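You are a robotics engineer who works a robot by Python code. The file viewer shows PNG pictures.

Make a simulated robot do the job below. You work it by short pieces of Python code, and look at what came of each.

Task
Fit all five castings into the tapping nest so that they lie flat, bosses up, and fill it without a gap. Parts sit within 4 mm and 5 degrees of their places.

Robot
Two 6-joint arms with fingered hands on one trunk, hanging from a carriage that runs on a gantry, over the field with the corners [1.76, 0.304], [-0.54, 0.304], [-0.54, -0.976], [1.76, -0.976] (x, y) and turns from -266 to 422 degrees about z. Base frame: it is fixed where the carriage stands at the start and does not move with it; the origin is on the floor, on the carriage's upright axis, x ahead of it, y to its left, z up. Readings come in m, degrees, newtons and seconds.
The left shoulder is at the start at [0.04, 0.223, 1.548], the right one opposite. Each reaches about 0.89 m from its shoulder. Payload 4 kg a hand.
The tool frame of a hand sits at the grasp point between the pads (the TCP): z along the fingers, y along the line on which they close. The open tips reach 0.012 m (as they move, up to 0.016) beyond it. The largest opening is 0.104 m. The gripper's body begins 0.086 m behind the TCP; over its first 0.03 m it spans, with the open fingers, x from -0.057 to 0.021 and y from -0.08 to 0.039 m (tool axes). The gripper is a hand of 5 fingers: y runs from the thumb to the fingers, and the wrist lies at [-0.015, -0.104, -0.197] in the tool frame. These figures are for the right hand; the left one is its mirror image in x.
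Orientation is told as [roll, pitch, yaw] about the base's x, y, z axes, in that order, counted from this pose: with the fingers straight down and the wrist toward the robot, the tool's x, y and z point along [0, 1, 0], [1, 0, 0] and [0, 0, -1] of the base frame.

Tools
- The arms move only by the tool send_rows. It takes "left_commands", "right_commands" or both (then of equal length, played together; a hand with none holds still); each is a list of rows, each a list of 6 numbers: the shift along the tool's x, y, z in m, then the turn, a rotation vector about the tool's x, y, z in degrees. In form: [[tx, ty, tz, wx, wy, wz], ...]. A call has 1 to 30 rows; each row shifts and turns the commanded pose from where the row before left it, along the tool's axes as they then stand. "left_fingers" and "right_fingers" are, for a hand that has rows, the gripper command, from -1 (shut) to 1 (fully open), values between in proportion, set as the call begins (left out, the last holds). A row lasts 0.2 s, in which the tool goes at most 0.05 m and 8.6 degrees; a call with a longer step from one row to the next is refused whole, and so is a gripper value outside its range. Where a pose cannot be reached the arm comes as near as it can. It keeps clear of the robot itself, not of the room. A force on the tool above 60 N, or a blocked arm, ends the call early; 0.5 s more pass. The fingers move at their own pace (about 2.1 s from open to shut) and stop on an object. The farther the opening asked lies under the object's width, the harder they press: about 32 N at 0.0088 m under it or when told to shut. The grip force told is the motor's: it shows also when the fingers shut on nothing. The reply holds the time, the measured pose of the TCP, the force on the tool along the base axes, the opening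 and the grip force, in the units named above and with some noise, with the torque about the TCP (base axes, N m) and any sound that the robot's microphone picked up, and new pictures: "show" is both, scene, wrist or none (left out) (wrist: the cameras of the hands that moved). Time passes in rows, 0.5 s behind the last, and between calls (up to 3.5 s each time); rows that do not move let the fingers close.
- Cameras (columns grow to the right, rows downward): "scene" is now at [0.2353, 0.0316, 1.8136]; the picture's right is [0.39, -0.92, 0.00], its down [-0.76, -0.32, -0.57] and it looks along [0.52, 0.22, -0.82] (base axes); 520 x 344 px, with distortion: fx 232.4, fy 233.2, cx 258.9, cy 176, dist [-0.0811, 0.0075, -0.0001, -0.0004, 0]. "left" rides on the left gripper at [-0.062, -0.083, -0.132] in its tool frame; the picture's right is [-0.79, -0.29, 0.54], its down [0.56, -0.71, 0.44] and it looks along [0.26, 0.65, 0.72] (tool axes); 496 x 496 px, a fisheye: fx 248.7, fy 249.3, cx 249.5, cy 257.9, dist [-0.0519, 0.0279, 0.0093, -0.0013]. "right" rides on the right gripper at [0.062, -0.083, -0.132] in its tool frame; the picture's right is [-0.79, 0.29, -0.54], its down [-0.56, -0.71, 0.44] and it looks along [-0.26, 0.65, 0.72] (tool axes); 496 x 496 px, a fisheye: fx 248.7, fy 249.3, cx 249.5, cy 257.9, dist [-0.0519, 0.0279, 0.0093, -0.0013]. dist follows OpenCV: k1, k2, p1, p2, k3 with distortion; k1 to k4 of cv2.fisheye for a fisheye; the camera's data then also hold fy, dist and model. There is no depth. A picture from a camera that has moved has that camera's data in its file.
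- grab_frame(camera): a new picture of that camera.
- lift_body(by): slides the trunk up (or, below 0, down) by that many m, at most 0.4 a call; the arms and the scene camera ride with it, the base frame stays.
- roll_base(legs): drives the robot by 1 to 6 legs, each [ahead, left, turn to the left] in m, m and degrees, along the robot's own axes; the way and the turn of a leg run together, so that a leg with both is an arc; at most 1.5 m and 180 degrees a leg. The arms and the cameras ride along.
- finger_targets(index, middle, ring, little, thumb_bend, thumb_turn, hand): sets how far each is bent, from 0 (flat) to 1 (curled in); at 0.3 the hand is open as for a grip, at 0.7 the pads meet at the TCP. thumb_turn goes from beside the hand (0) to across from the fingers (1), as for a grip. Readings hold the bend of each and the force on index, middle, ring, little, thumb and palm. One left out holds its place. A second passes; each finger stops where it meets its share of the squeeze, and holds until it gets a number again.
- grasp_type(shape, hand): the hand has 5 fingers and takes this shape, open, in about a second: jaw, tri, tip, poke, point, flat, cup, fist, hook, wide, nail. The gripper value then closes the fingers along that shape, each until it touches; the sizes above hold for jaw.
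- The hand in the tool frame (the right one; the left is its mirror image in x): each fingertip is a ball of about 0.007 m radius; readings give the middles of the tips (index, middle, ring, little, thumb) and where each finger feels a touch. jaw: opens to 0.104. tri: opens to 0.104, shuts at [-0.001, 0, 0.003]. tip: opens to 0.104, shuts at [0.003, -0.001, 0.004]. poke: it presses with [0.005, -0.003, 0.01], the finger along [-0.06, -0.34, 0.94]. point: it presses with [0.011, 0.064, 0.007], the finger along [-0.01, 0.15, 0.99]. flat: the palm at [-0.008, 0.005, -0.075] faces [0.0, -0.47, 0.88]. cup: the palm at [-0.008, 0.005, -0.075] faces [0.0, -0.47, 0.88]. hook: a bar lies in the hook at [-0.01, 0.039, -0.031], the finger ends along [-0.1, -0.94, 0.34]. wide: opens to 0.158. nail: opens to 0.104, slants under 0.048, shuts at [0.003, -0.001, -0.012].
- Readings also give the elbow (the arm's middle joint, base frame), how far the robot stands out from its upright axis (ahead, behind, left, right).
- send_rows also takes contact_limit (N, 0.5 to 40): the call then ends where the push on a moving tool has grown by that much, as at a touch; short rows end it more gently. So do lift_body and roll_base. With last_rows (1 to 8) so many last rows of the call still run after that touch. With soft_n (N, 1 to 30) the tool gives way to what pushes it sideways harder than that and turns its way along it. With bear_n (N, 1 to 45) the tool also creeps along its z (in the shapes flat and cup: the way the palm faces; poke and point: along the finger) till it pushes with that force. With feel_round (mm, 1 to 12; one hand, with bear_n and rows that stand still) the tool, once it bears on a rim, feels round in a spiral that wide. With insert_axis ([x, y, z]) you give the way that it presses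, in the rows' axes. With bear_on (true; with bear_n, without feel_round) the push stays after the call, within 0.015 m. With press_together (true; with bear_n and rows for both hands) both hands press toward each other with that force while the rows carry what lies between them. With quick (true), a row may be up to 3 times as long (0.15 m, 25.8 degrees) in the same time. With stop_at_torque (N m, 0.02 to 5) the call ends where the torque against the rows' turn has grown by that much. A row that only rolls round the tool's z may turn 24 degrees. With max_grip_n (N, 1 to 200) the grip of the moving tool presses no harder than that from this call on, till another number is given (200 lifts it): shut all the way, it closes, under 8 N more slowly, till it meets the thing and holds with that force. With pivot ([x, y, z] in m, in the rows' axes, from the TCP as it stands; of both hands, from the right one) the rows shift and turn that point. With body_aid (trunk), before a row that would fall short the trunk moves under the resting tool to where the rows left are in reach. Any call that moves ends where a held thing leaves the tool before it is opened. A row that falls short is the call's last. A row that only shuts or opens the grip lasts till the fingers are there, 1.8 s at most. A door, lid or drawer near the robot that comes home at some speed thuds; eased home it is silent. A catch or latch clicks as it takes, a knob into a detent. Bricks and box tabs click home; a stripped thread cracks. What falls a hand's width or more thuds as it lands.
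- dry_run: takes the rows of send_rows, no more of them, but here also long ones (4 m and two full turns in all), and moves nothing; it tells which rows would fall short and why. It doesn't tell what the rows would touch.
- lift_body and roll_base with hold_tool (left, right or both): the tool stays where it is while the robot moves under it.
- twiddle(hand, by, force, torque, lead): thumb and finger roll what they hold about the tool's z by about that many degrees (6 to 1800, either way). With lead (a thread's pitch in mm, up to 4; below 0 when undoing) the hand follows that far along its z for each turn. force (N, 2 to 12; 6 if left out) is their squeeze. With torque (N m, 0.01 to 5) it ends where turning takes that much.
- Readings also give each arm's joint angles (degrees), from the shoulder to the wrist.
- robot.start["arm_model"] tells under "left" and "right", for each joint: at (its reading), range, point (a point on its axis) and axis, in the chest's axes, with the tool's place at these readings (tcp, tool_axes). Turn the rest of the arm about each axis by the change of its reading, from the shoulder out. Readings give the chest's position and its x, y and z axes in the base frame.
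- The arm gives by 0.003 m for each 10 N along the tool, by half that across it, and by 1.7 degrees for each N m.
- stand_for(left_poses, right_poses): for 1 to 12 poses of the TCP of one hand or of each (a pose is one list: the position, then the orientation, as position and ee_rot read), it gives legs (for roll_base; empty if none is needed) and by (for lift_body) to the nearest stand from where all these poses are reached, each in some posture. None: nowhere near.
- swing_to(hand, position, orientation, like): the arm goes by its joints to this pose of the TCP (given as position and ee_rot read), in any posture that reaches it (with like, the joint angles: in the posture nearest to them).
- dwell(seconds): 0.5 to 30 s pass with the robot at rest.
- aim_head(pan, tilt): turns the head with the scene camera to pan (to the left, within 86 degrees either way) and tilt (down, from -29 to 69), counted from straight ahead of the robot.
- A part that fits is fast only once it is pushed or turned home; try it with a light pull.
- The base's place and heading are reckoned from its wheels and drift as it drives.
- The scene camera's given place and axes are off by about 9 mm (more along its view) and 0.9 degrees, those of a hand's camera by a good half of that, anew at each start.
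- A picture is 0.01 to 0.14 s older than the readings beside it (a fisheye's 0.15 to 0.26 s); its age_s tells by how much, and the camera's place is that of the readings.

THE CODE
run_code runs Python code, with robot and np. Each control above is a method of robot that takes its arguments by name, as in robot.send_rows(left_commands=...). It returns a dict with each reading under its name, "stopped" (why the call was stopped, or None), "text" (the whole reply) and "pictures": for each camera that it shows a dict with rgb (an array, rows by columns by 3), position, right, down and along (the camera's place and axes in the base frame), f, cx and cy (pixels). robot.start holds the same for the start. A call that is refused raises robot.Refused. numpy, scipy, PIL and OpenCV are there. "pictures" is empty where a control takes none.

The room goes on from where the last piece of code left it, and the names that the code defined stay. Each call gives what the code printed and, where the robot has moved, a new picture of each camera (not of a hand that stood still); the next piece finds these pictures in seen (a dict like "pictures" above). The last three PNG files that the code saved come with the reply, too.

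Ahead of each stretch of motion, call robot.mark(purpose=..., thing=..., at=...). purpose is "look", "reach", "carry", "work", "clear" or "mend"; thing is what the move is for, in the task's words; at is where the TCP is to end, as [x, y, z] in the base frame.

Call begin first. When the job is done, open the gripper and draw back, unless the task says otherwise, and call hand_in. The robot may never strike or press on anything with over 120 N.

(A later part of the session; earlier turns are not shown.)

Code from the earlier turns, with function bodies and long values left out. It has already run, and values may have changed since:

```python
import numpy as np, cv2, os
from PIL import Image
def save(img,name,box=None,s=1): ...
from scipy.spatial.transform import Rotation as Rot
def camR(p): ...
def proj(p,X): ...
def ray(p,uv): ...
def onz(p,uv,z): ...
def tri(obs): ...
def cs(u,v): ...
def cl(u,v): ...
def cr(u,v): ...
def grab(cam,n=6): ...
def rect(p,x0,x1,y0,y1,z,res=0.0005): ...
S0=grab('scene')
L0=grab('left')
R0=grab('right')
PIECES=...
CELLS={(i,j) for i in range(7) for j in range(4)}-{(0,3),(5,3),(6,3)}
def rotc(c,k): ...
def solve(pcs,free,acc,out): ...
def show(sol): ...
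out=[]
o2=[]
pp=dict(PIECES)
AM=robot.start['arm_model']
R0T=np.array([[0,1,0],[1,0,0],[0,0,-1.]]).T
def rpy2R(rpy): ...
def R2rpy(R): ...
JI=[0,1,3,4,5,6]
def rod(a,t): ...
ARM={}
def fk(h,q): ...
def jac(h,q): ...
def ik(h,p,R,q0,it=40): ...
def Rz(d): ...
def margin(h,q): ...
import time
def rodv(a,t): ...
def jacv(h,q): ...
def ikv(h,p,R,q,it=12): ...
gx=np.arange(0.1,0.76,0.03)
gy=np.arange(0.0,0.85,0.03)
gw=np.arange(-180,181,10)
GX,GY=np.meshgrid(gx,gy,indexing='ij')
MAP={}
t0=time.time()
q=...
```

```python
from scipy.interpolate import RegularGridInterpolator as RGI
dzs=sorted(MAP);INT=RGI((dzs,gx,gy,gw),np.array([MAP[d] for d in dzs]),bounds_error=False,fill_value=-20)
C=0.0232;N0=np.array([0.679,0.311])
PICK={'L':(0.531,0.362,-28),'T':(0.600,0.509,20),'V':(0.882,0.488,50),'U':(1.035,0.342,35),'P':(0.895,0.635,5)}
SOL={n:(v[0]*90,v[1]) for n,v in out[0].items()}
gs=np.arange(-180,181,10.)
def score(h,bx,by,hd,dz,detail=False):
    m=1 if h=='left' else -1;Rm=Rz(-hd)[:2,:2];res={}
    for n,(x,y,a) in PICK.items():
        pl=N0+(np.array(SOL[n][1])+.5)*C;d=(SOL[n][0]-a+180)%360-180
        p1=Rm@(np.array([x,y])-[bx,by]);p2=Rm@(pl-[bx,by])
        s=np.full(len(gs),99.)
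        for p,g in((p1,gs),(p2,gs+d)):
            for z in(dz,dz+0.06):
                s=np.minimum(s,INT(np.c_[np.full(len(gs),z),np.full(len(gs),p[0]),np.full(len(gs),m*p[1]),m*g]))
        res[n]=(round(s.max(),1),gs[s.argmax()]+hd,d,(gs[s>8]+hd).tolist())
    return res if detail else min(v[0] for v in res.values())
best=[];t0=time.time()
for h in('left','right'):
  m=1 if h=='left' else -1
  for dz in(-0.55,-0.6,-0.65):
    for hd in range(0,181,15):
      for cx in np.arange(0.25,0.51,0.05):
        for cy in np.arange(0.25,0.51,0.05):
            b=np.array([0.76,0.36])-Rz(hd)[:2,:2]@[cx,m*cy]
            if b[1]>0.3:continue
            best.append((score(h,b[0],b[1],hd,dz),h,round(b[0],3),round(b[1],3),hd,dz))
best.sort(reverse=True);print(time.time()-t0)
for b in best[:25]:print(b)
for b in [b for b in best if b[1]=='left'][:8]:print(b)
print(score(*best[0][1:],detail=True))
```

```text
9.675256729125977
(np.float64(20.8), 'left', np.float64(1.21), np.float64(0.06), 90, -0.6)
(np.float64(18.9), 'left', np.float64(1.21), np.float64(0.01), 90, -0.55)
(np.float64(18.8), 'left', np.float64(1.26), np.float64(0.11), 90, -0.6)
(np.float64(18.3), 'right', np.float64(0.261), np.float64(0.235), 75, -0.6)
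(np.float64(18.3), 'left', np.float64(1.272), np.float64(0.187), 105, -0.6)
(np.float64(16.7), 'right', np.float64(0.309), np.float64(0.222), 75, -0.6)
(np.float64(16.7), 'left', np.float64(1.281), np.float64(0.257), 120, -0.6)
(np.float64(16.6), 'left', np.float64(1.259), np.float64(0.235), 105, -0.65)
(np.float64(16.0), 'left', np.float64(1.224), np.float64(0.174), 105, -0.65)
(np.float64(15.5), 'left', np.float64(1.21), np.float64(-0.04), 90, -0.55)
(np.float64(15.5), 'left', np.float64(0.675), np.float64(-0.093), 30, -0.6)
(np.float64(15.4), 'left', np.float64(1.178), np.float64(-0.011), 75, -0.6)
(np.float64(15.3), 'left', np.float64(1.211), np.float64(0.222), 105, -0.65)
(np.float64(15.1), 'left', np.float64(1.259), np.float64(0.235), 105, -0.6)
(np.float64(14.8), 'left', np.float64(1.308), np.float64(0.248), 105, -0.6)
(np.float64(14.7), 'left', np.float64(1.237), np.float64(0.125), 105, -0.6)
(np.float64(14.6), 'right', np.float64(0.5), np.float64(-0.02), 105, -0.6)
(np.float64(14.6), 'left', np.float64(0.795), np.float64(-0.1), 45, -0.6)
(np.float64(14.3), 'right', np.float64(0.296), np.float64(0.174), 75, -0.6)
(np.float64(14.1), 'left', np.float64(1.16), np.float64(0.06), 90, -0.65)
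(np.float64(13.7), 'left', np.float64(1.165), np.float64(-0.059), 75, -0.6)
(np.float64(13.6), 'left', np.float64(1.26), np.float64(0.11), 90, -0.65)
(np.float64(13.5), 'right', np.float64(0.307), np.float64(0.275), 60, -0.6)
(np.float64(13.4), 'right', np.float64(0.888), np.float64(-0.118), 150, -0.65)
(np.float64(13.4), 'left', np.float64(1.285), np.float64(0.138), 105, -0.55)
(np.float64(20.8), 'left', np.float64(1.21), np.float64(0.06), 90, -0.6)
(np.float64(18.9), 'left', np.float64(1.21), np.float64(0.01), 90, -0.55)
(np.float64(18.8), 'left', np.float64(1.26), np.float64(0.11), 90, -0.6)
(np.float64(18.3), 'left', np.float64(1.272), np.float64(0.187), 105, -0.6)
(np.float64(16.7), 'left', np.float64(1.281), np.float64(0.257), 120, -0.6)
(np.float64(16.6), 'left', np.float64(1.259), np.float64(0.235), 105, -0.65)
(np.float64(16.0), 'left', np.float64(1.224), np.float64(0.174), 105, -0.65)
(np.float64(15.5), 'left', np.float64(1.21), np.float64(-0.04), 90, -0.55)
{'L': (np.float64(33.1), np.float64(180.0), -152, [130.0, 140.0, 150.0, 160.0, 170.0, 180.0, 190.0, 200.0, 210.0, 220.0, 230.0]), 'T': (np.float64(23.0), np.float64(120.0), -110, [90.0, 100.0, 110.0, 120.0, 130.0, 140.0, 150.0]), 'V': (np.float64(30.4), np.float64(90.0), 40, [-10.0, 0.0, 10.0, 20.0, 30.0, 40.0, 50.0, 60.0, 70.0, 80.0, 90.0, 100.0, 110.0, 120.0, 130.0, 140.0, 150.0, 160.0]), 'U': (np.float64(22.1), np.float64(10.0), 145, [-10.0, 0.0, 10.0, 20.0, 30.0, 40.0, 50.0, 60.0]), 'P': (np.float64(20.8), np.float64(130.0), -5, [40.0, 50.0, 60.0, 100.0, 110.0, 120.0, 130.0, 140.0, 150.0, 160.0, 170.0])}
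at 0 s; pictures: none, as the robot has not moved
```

```python
best=[]
for dz in(-0.55,-0.58,-0.61,-0.65):
    for hd in range(0,61,10):
      for cx in np.arange(0.2,0.48,0.025):
        for cy in np.arange(0.25,0.48,0.025):
            b=np.array([0.76,0.36])-Rz(hd)[:2,:2]@[cx,cy]
            best.append((float(score('left',b[0],b[1],hd,dz)),'left',round(float(b[0]),3),round(float(b[1]),3),hd,dz))
best.sort(reverse=True)
for b in best[:12]:print(b)
for b in [b for b in best if b[5]==-0.65][:4]:print(b)
for b in best[:3]:
    print(b)
    for k,v in score(*b[1:],detail=True).items():print(k,v)
```

```text
(17.1, 'left', 0.755, -0.101, 40, -0.61)
(16.9, 'left', 0.774, -0.085, 40, -0.61)
(16.8, 'left', 0.835, -0.095, 50, -0.61)
(16.5, 'left', 0.935, -0.087, 60, -0.61)
(16.5, 'left', 0.851, -0.076, 50, -0.61)
(16.0, 'left', 0.947, -0.066, 60, -0.61)
(15.4, 'left', 0.675, -0.093, 30, -0.61)
(15.2, 'left', 0.935, -0.087, 60, -0.58)
(14.2, 'left', 0.832, -0.06, 50, -0.65)
(14.0, 'left', 0.854, -0.111, 50, -0.61)
(13.7, 'left', 0.947, -0.066, 60, -0.65)
(13.7, 'left', 0.816, -0.079, 50, -0.61)
(14.2, 'left', 0.832, -0.06, 50, -0.65)
(13.7, 'left', 0.947, -0.066, 60, -0.65)
(13.4, 'left', 0.926, -0.053, 60, -0.65)
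(13.4, 'left', 0.848, -0.04, 50, -0.65)
(17.1, 'left', 0.755, -0.101, 40, -0.61)
L (np.float64(22.1), np.float64(150.0), -152, [120.0, 130.0, 140.0, 150.0, 160.0, 170.0, 180.0])
T (np.float64(27.6), np.float64(90.0), -110, [60.0, 70.0, 80.0, 90.0, 100.0, 110.0, 120.0, 130.0, 140.0, 150.0, 160.0, 170.0, 180.0])
V (np.float64(31.4), np.float64(-10.0), 40, [-40.0, -30.0, -20.0, -10.0, 0.0, 10.0, 20.0, 30.0, 40.0, 50.0, 60.0, 70.0, 80.0, 90.0, 100.0, 110.0, 120.0])
U (np.float64(17.1), np.float64(-50.0), 145, [-60.0, -50.0, -40.0, -30.0, -20.0, -10.0, 0.0, 10.0])
P (np.float64(17.6), np.float64(70.0), -5, [50.0, 60.0, 70.0, 80.0, 90.0])
(16.9, 'left', 0.774, -0.085, 40, -0.61)
L (np.float64(19.6), np.float64(160.0), -152, [130.0, 140.0, 150.0, 160.0, 170.0, 180.0])
T (np.float64(22.7), np.float64(100.0), -110, [70.0, 80.0, 90.0, 100.0, 110.0, 120.0, 130.0, 140.0, 150.0, 160.0, 170.0, 180.0])
V (np.float64(29.3), np.float64(0.0), 40, [-50.0, -40.0, -30.0, -20.0, -10.0, 0.0, 10.0, 20.0, 30.0, 40.0, 50.0, 60.0, 70.0, 80.0, 90.0, 100.0, 110.0, 120.0])
U (np.float64(16.8), np.float64(-50.0), 145, [-70.0, -60.0, -50.0, -40.0, -30.0, -20.0, -10.0, 0.0, 10.0])
P (np.float64(22.0), np.float64(90.0), -5, [30.0, 40.0, 50.0, 60.0, 70.0, 80.0, 90.0, 100.0, 110.0])
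(16.8, 'left', 0.835, -0.095, 50, -0.61)
L (np.float64(24.7), np.float64(160.0), -152, [120.0, 130.0, 140.0, 150.0, 160.0, 170.0, 180.0, 190.0])
T (np.float64(30.1), np.float64(90.0), -110, [40.0, 50.0, 60.0, 70.0, 80.0, 90.0, 100.0, 110.0, 120.0, 130.0, 140.0, 150.0, 160.0, 170.0, 180.0, 190.0])
V (np.float64(30.2), np.float64(0.0), 40, [-40.0, -30.0, -20.0, -10.0, 0.0, 10.0, 20.0, 30.0, 40.0, 50.0, 60.0, 70.0, 80.0, 90.0, 100.0, 110.0, 120.0, 130.0])
U (np.float64(16.8), np.float64(-40.0), 145, [-70.0, -60.0, -50.0, -40.0, -30.0, -20.0, -10.0, 0.0, 10.0])
P (np.float64(19.6), np.float64(70.0), -5, [50.0, 60.0, 70.0, 80.0, 90.0])
at 0 s; pictures: none, as the robot has not moved
```

```python
th=np.radians(40);V=np.array([[np.sin(th),-(1-np.cos(th))],[1-np.cos(th),np.sin(th)]])/th
al=np.linalg.solve(V,[0.774,-0.085]);print(al)
robot.mark(purpose='reach',thing='P-shaped casting',at=[0.81,0.555,1.147])
r=robot.roll_base(legs=[[float(al[0]),float(al[1]),40]])
print(r['text'])
LAST=r
```

```text
[ 0.7126 -0.3517]
t: 4.4
left_position: [0.8119, 0.5669, 1.1472]
left_ee_rot: [0.0, 0.0, 41.1]
left_contact_force: [-0.1, 0.0, 0.6]
left_ft_torque: [0.0, -0.02, 0.01]
left_width: 0.1038
left_gripper_force: 0.2
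left_shape: jaw
left_bend: [0.3, 0.3, 0.3, 0.3, 0.3, 0.98]
left_finger forces: [0.1, 0.1, 0.0, 0.0, 0.0, 0.0]
left_fingertips: [[-0.0109, 0.0583, 0.0033], [0.0097, 0.0599, 0.0037], [0.0301, 0.0589, 0.0005], [0.0554, 0.0549, -0.0181], [0.0001, -0.0587, 0.0018]]
left_joint angles: [-16.6, 56.8, 0.0, 114.4, 38.3, -53.2, 25.6]
left_elbow: [0.4666, 0.318, 1.3573]
right_position: [1.2476, 0.3457, 0.9811]
right_ee_rot: [0.0, 0.0, 41.0]
right_contact_force: [-0.4, 0.2, 0.3]
right_ft_torque: [-0.03, 0.0, 0.0]
right_width: 0.1039
right_gripper_force: 0.0
right_shape: jaw
right_bend: [0.3, 0.3, 0.3, 0.3, 0.3, 0.98]
right_finger forces: [0.0, 0.0, 0.1, 0.1, 0.0, 0.1]
right_fingertips: [[0.0111, 0.058, 0.0028], [-0.0103, 0.0585, 0.0046], [-0.0312, 0.0585, -0.0001], [-0.0544, 0.0546, -0.0178], [-0.0003, -0.0588, 0.0016]]
right_joint angles: [33.5, -16.1, 0.0, 41.8, 155.0, 40.9, -161.6]
right_elbow: [1.0618, -0.0069, 1.2916]
trunk travel left (down, up): [-0.721, 0.079]
robot x, y, heading: [0.7889, -0.0763, 41.0]
stands out: [0.698, 0.094, 0.59, 0.292]
chest position: [0.7879, -0.075, 1.5489]
chest axes: [[0.7539, 0.657, -0.0002], [-0.657, 0.7539, 0.0002], [0.0003, 0.0, 1.0]]
head pan, tilt: [22.8, 55.5]
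at 4 s; pictures: scene, right, left
```

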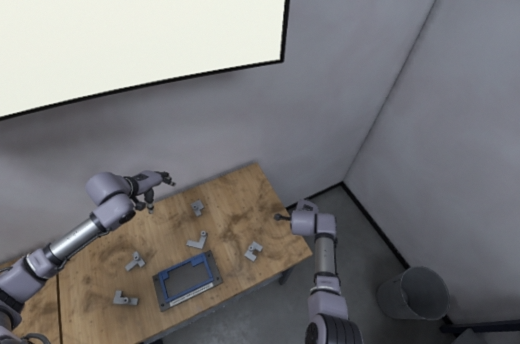

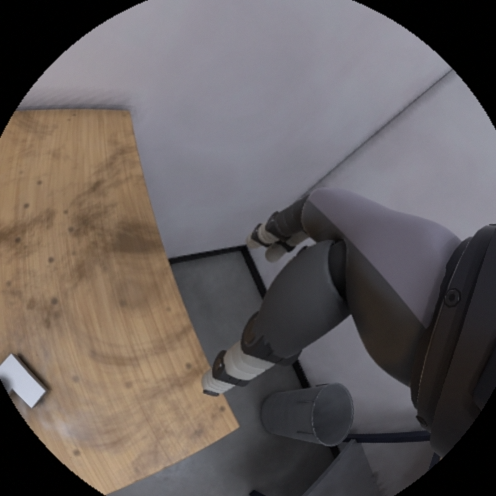

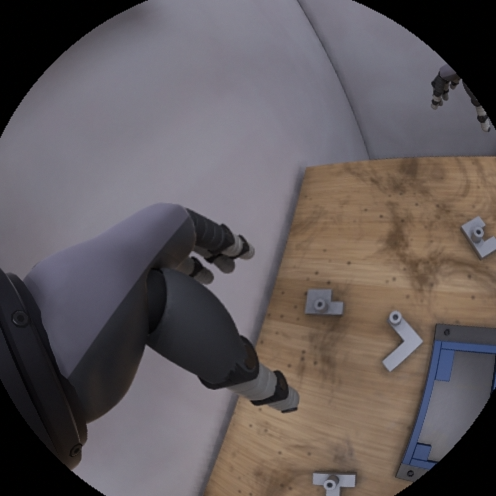

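```python
S1=grab('scene');L1=grab('left');R1=grab('right')
print({k:v for k,v in L1.items() if k in('position','right','down','along')})
Image.fromarray(rect(S1,0.42,1.12,0.22,0.72,0.87,0.0006)).save('a.png')
Image.fromarray(rect(L1,0.42,1.12,0.22,0.72,0.87,0.0006)).save('b.png')
save(L1['rgb'],'c.png',(290,200,496,496),4)
```

```text
{'position': array([0.789 , 0.4653, 1.2793]), 'right': array([ 0.2998, -0.7842, -0.5433]), 'down': array([-0.8995, -0.0425, -0.435 ]), 'along': array([ 0.318 ,  0.6191, -0.718 ])}
at 4 s; pictures: a.png, b.png, c.png
```

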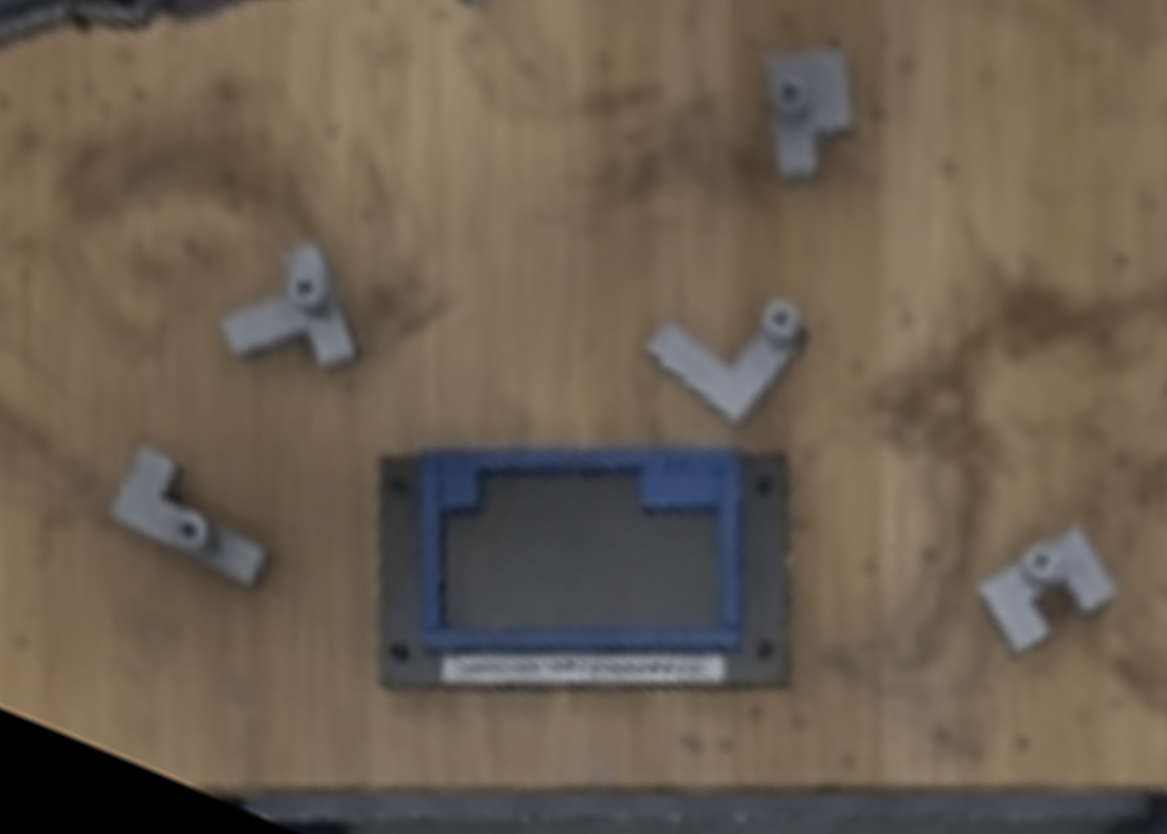

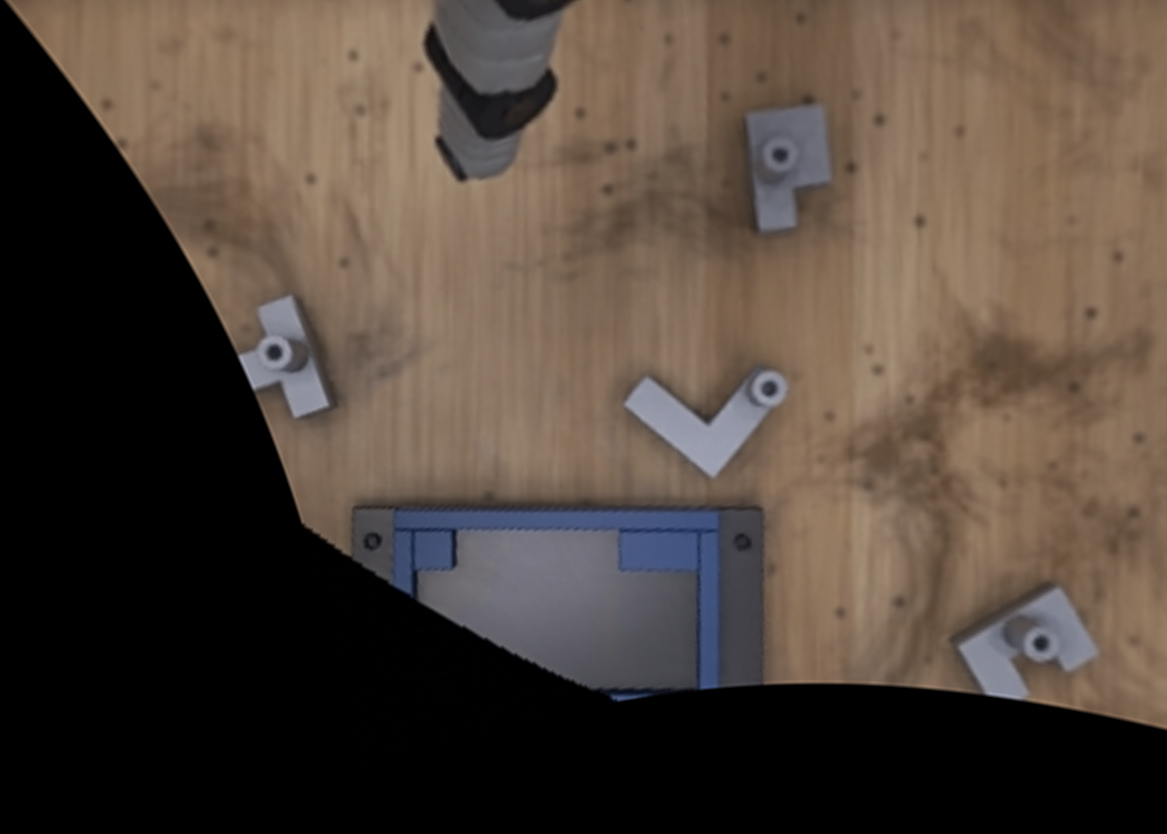

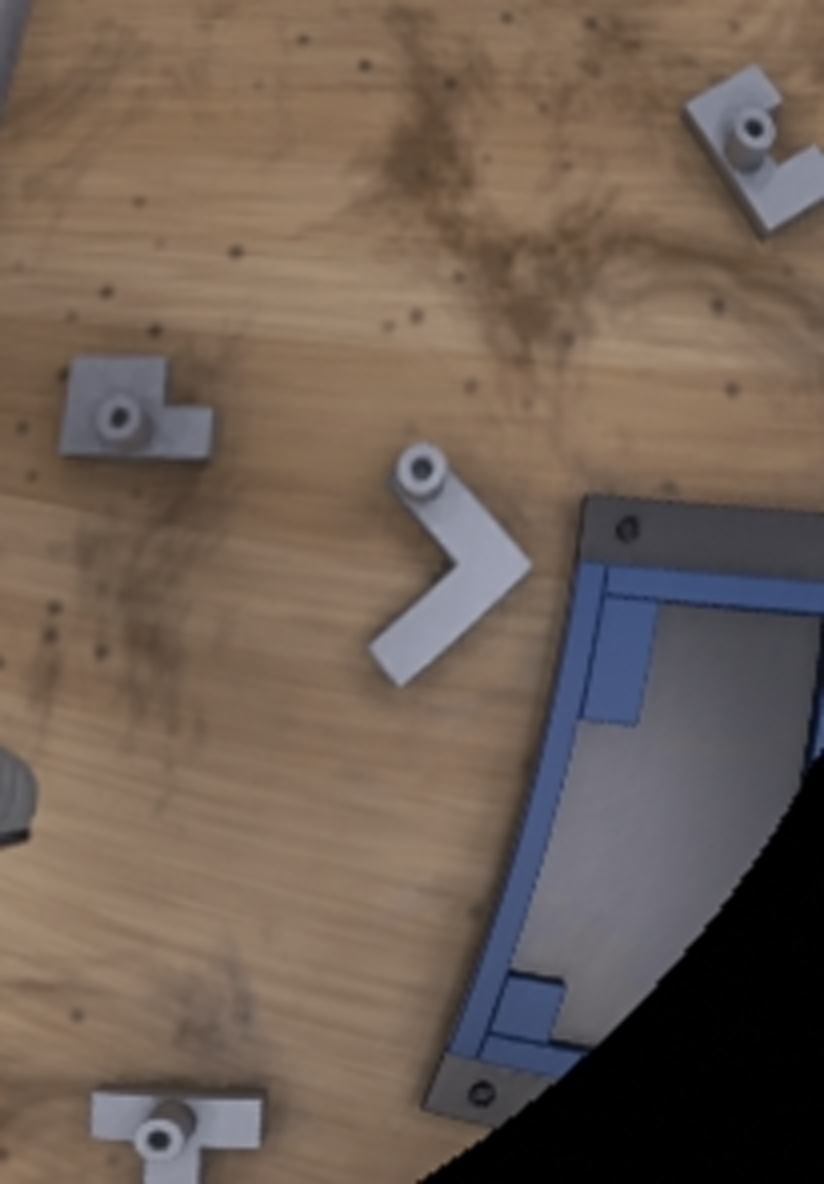

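```python
lib=r'''
from scipy.ndimage import map_coordinates, gaussian_filter
def outline(cells):
    cs_=set(cells);E={}
    for x,y in cs_:
        for (dx,dy),a,b in (((0,-1),(-.5,-.5),(.5,-.5)),((1,0),(.5,-.5),(.5,.5)),((0,1),(.5,.5),(-.5,.5)),((-1,0),(-.5,.5),(-.5,-.5))):
            if (x+dx,y+dy) not in cs_: E[(x+a[0],y+a[1])]=(x+b[0],y+b[1])
    s=min(E);pts=[s]
    while E[pts[-1]]!=s: pts.append(E[pts[-1]])
    pts=np.array(pts);d0=pts-np.roll(pts,1,0);d1=np.roll(pts,-1,0)-pts
    k=np.abs(d0[:,0]*d1[:,1]-d0[:,1]*d1[:,0])>0
    off=np.c_[d0[:,1],-d0[:,0]]+np.c_[d1[:,1],-d1[:,0]]
    return pts[k],off[k]
OUT={n:outline(c) for n,c in PIECES.items()};OUT['N']=outline([(i-3,j-1.5) for i,j in CELLS])
def polys(v,z,ref,step=0.12,m=0.1):
    Pn=[];T=[]
    for i in range(len(v)):
        a,b=v[i],v[(i+1)%len(v)];l=np.linalg.norm(ref[(i+1)%len(v)]-ref[i])
        s=np.linspace(m/l,1-m/l,max(2,int(l/step)))
        Pn.append(np.c_[a+s[:,None]*(b-a),np.full(len(s),z)]);T.append(np.tile(np.r_[(b-a)/np.linalg.norm(b-a),0],(len(s),1)))
    return np.vstack(Pn),np.vstack(T)
def circ(c,r,z,n):
    a=np.arange(n)*2*np.pi/n
    return np.c_[c[0]+r*np.cos(a),c[1]+r*np.sin(a),np.full(n,z)],np.c_[-np.sin(a),np.cos(a),0*a]
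def verts(v,z0,z1):
    s=np.array([.3,.5,.7]);Pn=np.vstack([np.c_[np.tile(a,(3,1)),z0+s*(z1-z0)] for a in v]);return Pn,np.tile([0,0,1.],(len(Pn),1))
def pack(parts):
    return np.vstack([p[1][0] for p in parts]),np.vstack([p[1][1] for p in parts]),np.concatenate([[p[0]]*len(p[1][0]) for p in parts])
def rectv(x0,x1,y0,y1): return np.array([[x0,y0],[x1,y0],[x1,y1],[x0,y1]])
_gc={}
def geom(n,G):
    ks=('c','gn','hn','wall','px','py0','py1','hp') if n=='N' else ('c','g','h','hb','rb','rh')
    key=(n,)+tuple(G[k] for k in ks)
    if key not in _gc:
        if len(_gc)>300:_gc.clear()
        _gc[key]=geom_(n,G)
    return _gc[key]
def geom_(n,G):
    ref,off=OUT[n];c=G['c']
    if n!='N':
        v=ref*c-off*G['g'];h=G['h']
        return pack([('top',polys(v,h,ref)),('bot',polys(v,0,ref)),('vert',verts(v,0,h)),('boss',circ((0,0),G['rb'],h+G['hb'],24)),('hole',circ((0,0),G['rh'],h+G['hb'],12)),('foot',circ((0,0),G['rb'],h,24))])
    v=ref*c+off*G['gn'];h=G['hn'];w=G['wall']
    o=rectv(-3.5*c-w,3.5*c+w,-2*c-w,2*c+w);oref=rectv(-4,4,-2.5,2.5)
    pl=rectv(-G['px'],G['px'],-G['py0'],G['py1']);pref=rectv(-5,5,-3,3)
    return pack([('top',polys(v,h,ref)),('bot',polys(v,0,ref)),('vert',verts(v,0,h)),('otop',polys(o,h,oref,.2)),('obot',polys(o,0,oref,.2)),('ptop',polys(pl,0,pref,.3)),('pbot',polys(pl,-G['hp'],pref,.3))])
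def solids(n,G):
    c=G['c']
    if n!='N':
        cs_=set(PIECES[n]);B=[];g=G['g'];a=c/2-g
        for x,y in cs_:
            B.append([x*c-a,y*c-a,0,x*c+a,y*c+a,G['h']])
            if (x+1,y) in cs_:B.append([x*c,y*c-a,0,x*c+c,y*c+a,G['h']])
            if (x,y+1) in cs_:B.append([x*c-a,y*c,0,x*c+a,y*c+c,G['h']])
        if n=='P':B.append([0,0,0,c,c,G['h']])
        return np.array(B)
    g=G['gn'];w=G['wall'];h=G['hn'];X=3.5*c;Y=2*c
    return np.array([[-X-w,-Y-w,0,X+w,-Y-g,h],[-X-w,Y+g,0,X+w,Y+w,h],[-X-w,-Y-w,0,-X-g,Y+w,h],[X+g,-Y-w,0,X+w,Y+w,h],
      [-X-w,c+g,0,-X+c-g,Y+w,h],[X-2*c+g,c+g,0,X+w,Y+w,h],[-G['px'],-G['py0'],-G['hp'],G['px'],G['py1'],0]])
def occluded(o,X,objs,G):
    occ=np.zeros(len(X),bool);e=0.00008
    for n,(Ro,to) in objs.items():
        ol=(o-to)@Ro;Xl=(X-to)@Ro;d=Xl-ol;d=np.where(np.abs(d)<1e-9,1e-9,d)
        for b in solids(n,G):
            t0=(b[:3]+e-ol)/d;t1=(b[3:]-e-ol)/d
            a=np.minimum(t0,t1).max(1);z=np.maximum(t0,t1).min(1);occ|=(a<z)&(a<1)&(z>0)
        if n!='N':
            A=(d[:,:2]**2).sum(1);Bq=d[:,:2]@ol[:2];Cq=ol[:2]@ol[:2]-(G['rb']-e)**2;D=Bq**2-A*Cq;sq=np.sqrt(np.maximum(D,0))
            t0=(G['h']-ol[2])/d[:,2];t1=(G['h']+G['hb']-e-ol[2])/d[:,2]
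            a=np.maximum((-Bq-sq)/A,np.minimum(t0,t1));z=np.minimum((-Bq+sq)/A,np.maximum(t0,t1));occ|=(D>0)&(a<z)&(a<1)
    return occ
def g6(G,k): return np.array([G.get(k+'.%d'%i,0.) for i in range(6)])
def s6(G,k,v):
    for i,a in enumerate(v):G[k+'.%d'%i]=float(a)
def k6(k,idx=range(6)): return [k+'.%d'%i for i in idx]
def rv(w): return Rot.from_rotvec(w).as_matrix()
def cam(V,G):
    p=V['p'];m=g6(G,V['cam']);Rc=camR(p);u,_,vt=np.linalg.svd(Rc);Rc=u@vt
    pos=np.array(p['position'])+m[:3]@Rc;Rc=rv(m[3:]).T@Rc
    e=g6(G,'e'+V['name']);Re=rv(e[3:]);piv=V.get('piv',pos);pos=Re@(pos-piv)+piv+e[:3];Rc=Rc@Re.T
    if V.get('odo'):
        o=g6(G,'odo');Ro=rv(o[3:]);pos=Ro@pos+o[:3];Rc=Rc@Ro.T
    q=dict(p);q.update(position=pos,right=Rc[0],down=Rc[1],along=Rc[2]);return q
def pose(key,G):
    v=g6(G,key);R=rv([v[3],v[4],0])@rv([0,0,v[5]]);t=v[:3].copy()
    kind=key.split('_')[1]
    if kind=='tab':t[2]+=G['zt']
    elif kind.startswith('nest'):t[2]+=G['zt']+G['hp']
    return R,t
def objs_of(V,G): return {k[0]:pose(k,G) for k in V['objs']}
def samples(V,G):
    q=cam(V,G);ob=objs_of(V,G);res={}
    for k in V['objs']:
        Pl,Tl,kind=geom(k[0],G);R,t=ob[k[0]];X=Pl@R.T+t
        uv=proj(q,X);tg=proj(q,X+1e-4*(Tl@R.T))-uv;sc=np.linalg.norm(tg,axis=1)/1e-4;tg/=np.linalg.norm(tg,axis=1)[:,None]+1e-12
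        H,W=q['rgb'].shape[:2]
        vis=(~occluded(q['position'],X,ob,G))&(uv[:,0]>5)&(uv[:,0]<W-6)&(uv[:,1]>5)&(uv[:,1]<H-6)&((X-q['position'])@q['along']>0)
        ui=np.clip(np.round(uv).astype(int),0,[W-1,H-1]);vis&=V['mask'][ui[:,1],ui[:,0]]
        res[k]=dict(uv=uv,n=np.c_[-tg[:,1],tg[:,0]],vis=vis,kind=kind,X=X,sc=sc)
    return res
KW={'top':1,'bot':.4,'vert':.6,'boss':.7,'hole':.7,'foot':0,'otop':.8,'obot':.5,'ptop':.7,'pbot':.3}
def match(V,G,rng=2.5,thr=4.,sep=2.5):
    sm=samples(V,G);img=V['p']['rgbf'];M={}
    alluv=np.vstack([s['uv'][s['vis']] for s in sm.values()]);alln=np.vstack([s['n'][s['vis']] for s in sm.values()])
    if 'spl' not in V:
        from scipy.ndimage import spline_filter
        V['spl']=[spline_filter(gaussian_filter(img[...,ch].astype(float),0.5),3) for ch in range(3)]
    ts=np.arange(-rng-.25,rng+.26,0.25)
    for k,s in sm.items():
        w=np.array([KW[a] for a in s['kind']]);idx=np.where(s['vis']&(w>0))[0]
        if not len(idx):continue
        uv=s['uv'][idx];n=s['n'][idx];tg=np.c_[n[:,1],-n[:,0]]
        d=alluv[None]-uv[:,None];dn=np.abs(np.einsum('ijk,ik->ij',d,n));dt=np.abs(np.einsum('ijk,ik->ij',d,tg))
        near=((dn>0.35)&(dn<sep)&(dt<2.5)&(np.abs(n@alln.T)>0.9)&(dn>0.4*dt)).any(1)&(s['kind'][idx]!='hole')
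        prof=0
        for o in(-1,0,1):
            pts=uv[:,None]+ts[None,:,None]*n[:,None]+o*tg[:,None]*np.where(s['kind'][idx]=='hole',.3,.8)[:,None,None]
            prof=prof+np.stack([map_coordinates(sp,[pts[...,1],pts[...,0]],order=3,prefilter=False,mode='nearest') for sp in V['spl']],-1)/3
        g=np.linalg.norm(np.gradient(prof,0.25,axis=1),axis=2)/np.sqrt(3)
        pk=(g[:,1:-1]>g[:,:-2])&(g[:,1:-1]>=g[:,2:]);scv=np.where(pk,g[:,1:-1]*np.exp(-.5*(ts[1:-1]/(rng*.7))**2),0)
        j=scv.argmax(1)+1;ii=np.arange(len(idx));a,b,c=g[ii,j-1],g[ii,j],g[ii,j+1]
        off=ts[j]+0.25*.5*(a-c)/np.minimum(a-2*b+c,-1e-9);ok=(scv.max(1)>0)&(b>thr)&~near
        M[k]=dict(idx=idx[ok],uv=(uv+off[:,None]*n)[ok],n=n[ok],w=(w[idx]*np.minimum(1,b/12))[ok]*V.get('w',1),off=off[ok],kind=s['kind'][idx][ok])
    V['M']=M
def resid(V,G):
    q=cam(V,G);o=[np.zeros(0)]
    for k,m in V['M'].items():
        R,t=pose(k,G);X=geom(k[0],G)[0][m['idx']]@R.T+t
        o.append(((proj(q,X)-m['uv'])*m['n']).sum(1)*m['w'])
    return np.concatenate(o)
GEO=('c','g','h','hb','rb','rh','gn','hn','wall','px','py0','py1','hp','zt')
def dep(V,k):
    b=k.split('.')[0];return k in GEO or b==V['cam'] or b=='e'+V['name'] or (b=='odo' and V.get('odo')) or b in V['objs']
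def fit(Vs,G,free,prior={},rngs=(4,3,2,1.5,1.5),sig=0.3,verbose=True):
    for k in free:G.setdefault(k,0.)
    for rng in rngs:
        for V in Vs:match(V,G,rng)
        for it in range(4):
            A=np.zeros((len(free),)*2);b=np.zeros(len(free))
            for V in Vs:
                r=resid(V,G);J=np.zeros((len(r),len(free)))
                for i,k in enumerate(free):
                    if dep(V,k):
                        G2=dict(G);G2[k]+=1e-6;J[:,i]=(resid(V,G2)-r)/1e-6
                w=1/(1+(r/(0.2*rng))**2)/sig**2/3
                A+=J.T@(J*w[:,None]);b-=J.T@(w*r)
            for i,k in enumerate(free):
                if k in prior:mu,s=prior[k];A[i,i]+=1/s**2;b[i]+=(mu-G[k])/s**2
                else:A[i,i]+=1/0.05**2
            dx=np.linalg.solve(A,b)
            for k,d in zip(free,dx):G[k]+=d
    sd=dict(zip(free,np.sqrt(np.diag(np.linalg.inv(A)))))
    if verbose:
        for V in Vs:
            r=resid(V,G);print(V['name'],len(r),'medabs %.2f'%np.median(np.abs(r)),end=' | ')
        print()
    return sd
def overlay(V,G,name,box=None,s=4,raw=False):
    sm=samples(V,G);img=V['p']['rgb']
    if box is None:
        uv=np.vstack([a['uv'][a['vis']] for a in sm.values()]);box=[max(0,int(uv[:,0].min())-8),max(0,int(uv[:,1].min())-8),int(uv[:,0].max())+8,int(uv[:,1].max())+8]
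    im=cv2.resize(img[box[1]:box[3],box[0]:box[2]],None,fx=s,fy=s,interpolation=cv2.INTER_CUBIC).copy()
    for k,a in sm.items():
        used=set(V.get('M',{}).get(k,{}).get('idx',[]))
        for i in np.where(a['vis'])[0]:
            u=((a['uv'][i]-box[:2]+.5)*s-.5);cv2.circle(im,(int(u[0]*16),int(u[1]*16)),18,(0,255,0) if i in used else (255,0,0),-1,cv2.LINE_AA,4)
    Image.fromarray(im).save(name);return box
def mkview(name,p,camn,objs,polys_=(),**kw):
    H,W=p['rgb'].shape[:2];mask=np.ones((H,W),np.uint8)
    if p['model']=='fisheye':
        yy,xx=np.mgrid[:H,:W];mask[np.hypot(xx-p['cx'],yy-p['cy'])>262]=0
    for pl in polys_:cv2.fillPoly(mask,[np.array(pl,np.int32)],0)
    return dict(name=name,p=p,cam=camn,objs=list(objs),mask=mask>0,**kw)
def rep(G,sd,keys):
    print('; '.join('%s %.2f(%.2f)'%(k,(np.degrees(G[k]) if k[-2:] in('.3','.4','.5') else G[k]*1e3),(np.degrees(sd[k]) if k[-2:] in('.3','.4','.5') else sd[k]*1e3)) for k in keys))
'''
exec(lib)
G=dict(c=0.0235,g=0.0007,h=0.012,hb=0.026,rb=0.01,rh=0.004,gn=0.0005,hn=0.01,wall=0.0125,px=0.121,py0=0.078,py1=0.059,hp=0.008,zt=0.86)
for n,(x,y,a) in dict(P=(0.884,0.618,6),V=(0.8755,0.4865,50),U=(1.031,0.341,30),T=(0.596,0.507,19),L=(0.529,0.365,-28)).items():s6(G,n+'_tab',[x,y,0,0,0,np.radians(a)])
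s6(G,'N_nest',[0.754,0.356,0,0,0,0])
TAB=[n+'_tab' for n in 'PVUTL']+['N_nest']
HL_JAW=[(0,270),(30,265),(150,198),(200,200),(260,240),(260,265),(235,280),(215,290),(250,335),(305,395),(300,418),(250,410),(195,385),(140,350),(90,430),(80,496),(0,496)]
VL0=mkview('L0',L0,'cl',[k for k in TAB if k[0]!='P'],[HL_JAW],odo=True)
VL1=mkview('L1',L1,'cl',TAB,[HL_JAW])
VR0=mkview('R0',R0,'cr',['N_nest','V_tab','U_tab'],odo=True)
VS0=mkview('S0',S0,'cs',TAB,odo=True);VS1=mkview('S1',S1,'cs',TAB)
overlay(VL0,G,'a.png',s=5);overlay(VL1,G,'b.png');overlay(VR0,G,'c.png',s=5)
```

```text
at 4 s; pictures: a.png, b.png, c.png
```

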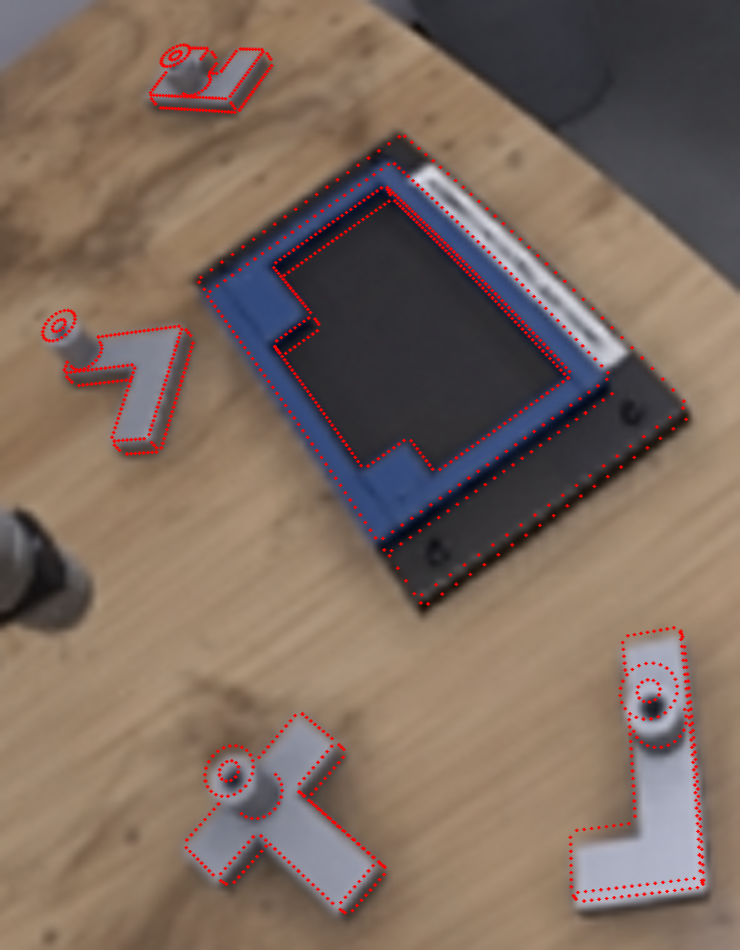

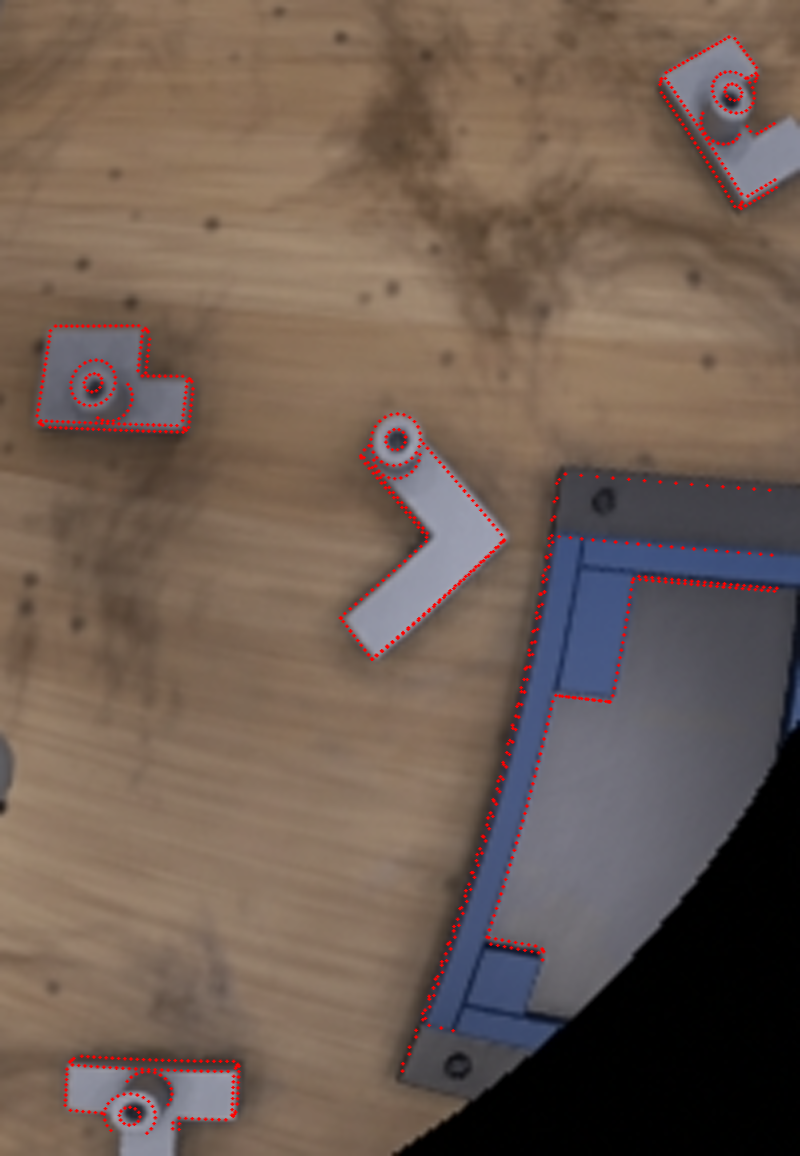

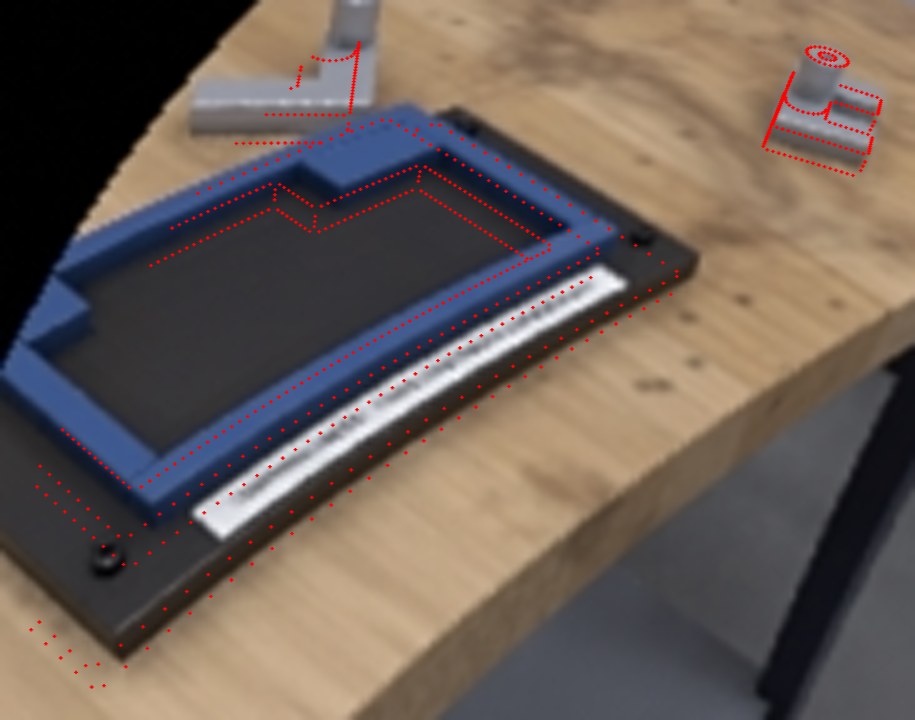

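```python
def toolpose(r,h='left'): return np.array(r[h+'_position']),rpy2R(r[h+'_ee_rot'])
for r,p in((robot.start,robot.start['pictures']['left']),(robot.start,L0),(LAST,seen['left']),(LAST,L1)):
    t,R_=toolpose(r);print((p['position']-t)@R_,(camR(p)@R_).ravel())
for r,p in((robot.start,R0),(LAST,R1)):
    t,R_=toolpose(r,'right');print((p['position']-t)@R_,(camR(p)@R_).ravel())
lib=lib.replace('>262','>267');exec(lib)
VL0=mkview('L0',L0,'cl',[k for k in TAB if k[0]!='P'],[HL_JAW],odo=True)
VL1=mkview('L1',L1,'cl',TAB,[HL_JAW])
PR={}
for c_,sp,sr in(('cl',.004,.007),('cr',.004,.007),('cs',.008,.012)):
    for i in range(6):PR[c_+'.%d'%i]=(0,sp if i<3 else sr)
for i,s in((0,.01),(1,.01),(5,.01)):PR['odo.%d'%i]=(0,s)
for k in GEO:PR[k]=(G[k],0.003)
PR['zt']=(0.86,0.02)
def eprior(V,sp=0.0005,sr=0.001):
    for i in range(6):PR['e'+V['name']+'.%d'%i]=(0,sp if i<3 else sr)
    return k6('e'+V['name'])
XYA=(0,1,5)
base=[a for k in TAB for a in k6(k,XYA)]
sd=fit([VL0,VL1],G,base+k6('odo',XYA)+['zt'],PR,rngs=(4,3))
free=base+k6('odo',XYA)+list(GEO)+k6('cl')+eprior(VL0)+eprior(VL1)
sd=fit([VL0,VL1],G,free,PR,rngs=(3,2,1.5,1.5));rep(G,sd,free)
overlay(VL0,G,'a.png',s=5);overlay(VL1,G,'b.png')
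```

```text
[-0.0615 -0.0817 -0.1308] [-0.7887 -0.2882  0.5429  0.5584 -0.7054  0.4366  0.2571  0.6474  0.7174]
[-0.0615 -0.0817 -0.1308] [-0.7887 -0.2882  0.5429  0.5584 -0.7054  0.4366  0.2571  0.6474  0.7174]
[-0.0615 -0.084  -0.1321] [-0.788  -0.2896  0.5433  0.5593 -0.7058  0.435   0.2575  0.6466  0.718 ]
[-0.0615 -0.084  -0.1321] [-0.788  -0.2896  0.5433  0.5593 -0.7058  0.435   0.2575  0.6466  0.718 ]
[ 0.0611 -0.0805 -0.1321] [-0.7886  0.2888 -0.5429 -0.5589 -0.7047  0.437  -0.2563  0.6481  0.7172]
[ 0.0601 -0.0824 -0.1333] [-0.789   0.2886 -0.5426 -0.5582 -0.7058  0.4361 -0.2572  0.6469  0.7179]
L0 951 medabs 0.17 | L1 545 medabs 0.24 | 
L0 971 medabs 0.09 | L1 568 medabs 0.10 | 
P_tab.0 879.78(4.26); P_tab.1 619.05(4.33); P_tab.5 6.78(0.63); V_tab.0 873.71(4.17); V_tab.1 487.57(3.99); V_tab.5 50.70(0.45); U_tab.0 1025.29(5.50); U_tab.1 344.62(4.84); U_tab.5 30.52(0.54); T_tab.0 595.17(4.56); T_tab.1 507.82(4.07); T_tab.5 18.88(0.44); L_tab.0 525.63(5.22); L_tab.1 367.19(4.62); L_tab.5 -26.49(0.51); N_nest.0 752.30(3.99); N_nest.1 358.41(4.41); N_nest.5 -0.16(0.38); odo.0 1.88(6.24); odo.1 -1.86(3.99); odo.5 -0.04(0.10); c 23.58(0.34); g 0.63(0.08); h 12.80(0.52); hb 22.09(0.45); rb 9.46(0.19); rh 4.13(0.17); gn 0.54(0.19); hn 9.76(0.41); wall 12.20(0.27); px 122.87(1.72); py0 76.33(1.13); py1 59.43(0.99); hp 11.23(0.68); zt 861.38(6.87); cl.0 -0.14(3.85); cl.1 -0.11(3.84); cl.2 0.25(3.88); cl.3 -0.13(0.21); cl.4 -0.21(0.20); cl.5 0.26(0.28); eL0.0 0.00(0.50); eL0.1 -0.00(0.50); eL0.2 0.14(0.47); eL0.3 0.01(0.05); eL0.4 -0.00(0.06); eL0.5 0.00(0.06); eL1.0 -0.00(0.50); eL1.1 0.00(0.50); eL1.2 -0.14(0.47); eL1.3 -0.00(0.06); eL1.4 0.00(0.05); eL1.5 -0.00(0.06)
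at 4 s; pictures: a.png, b.png
```

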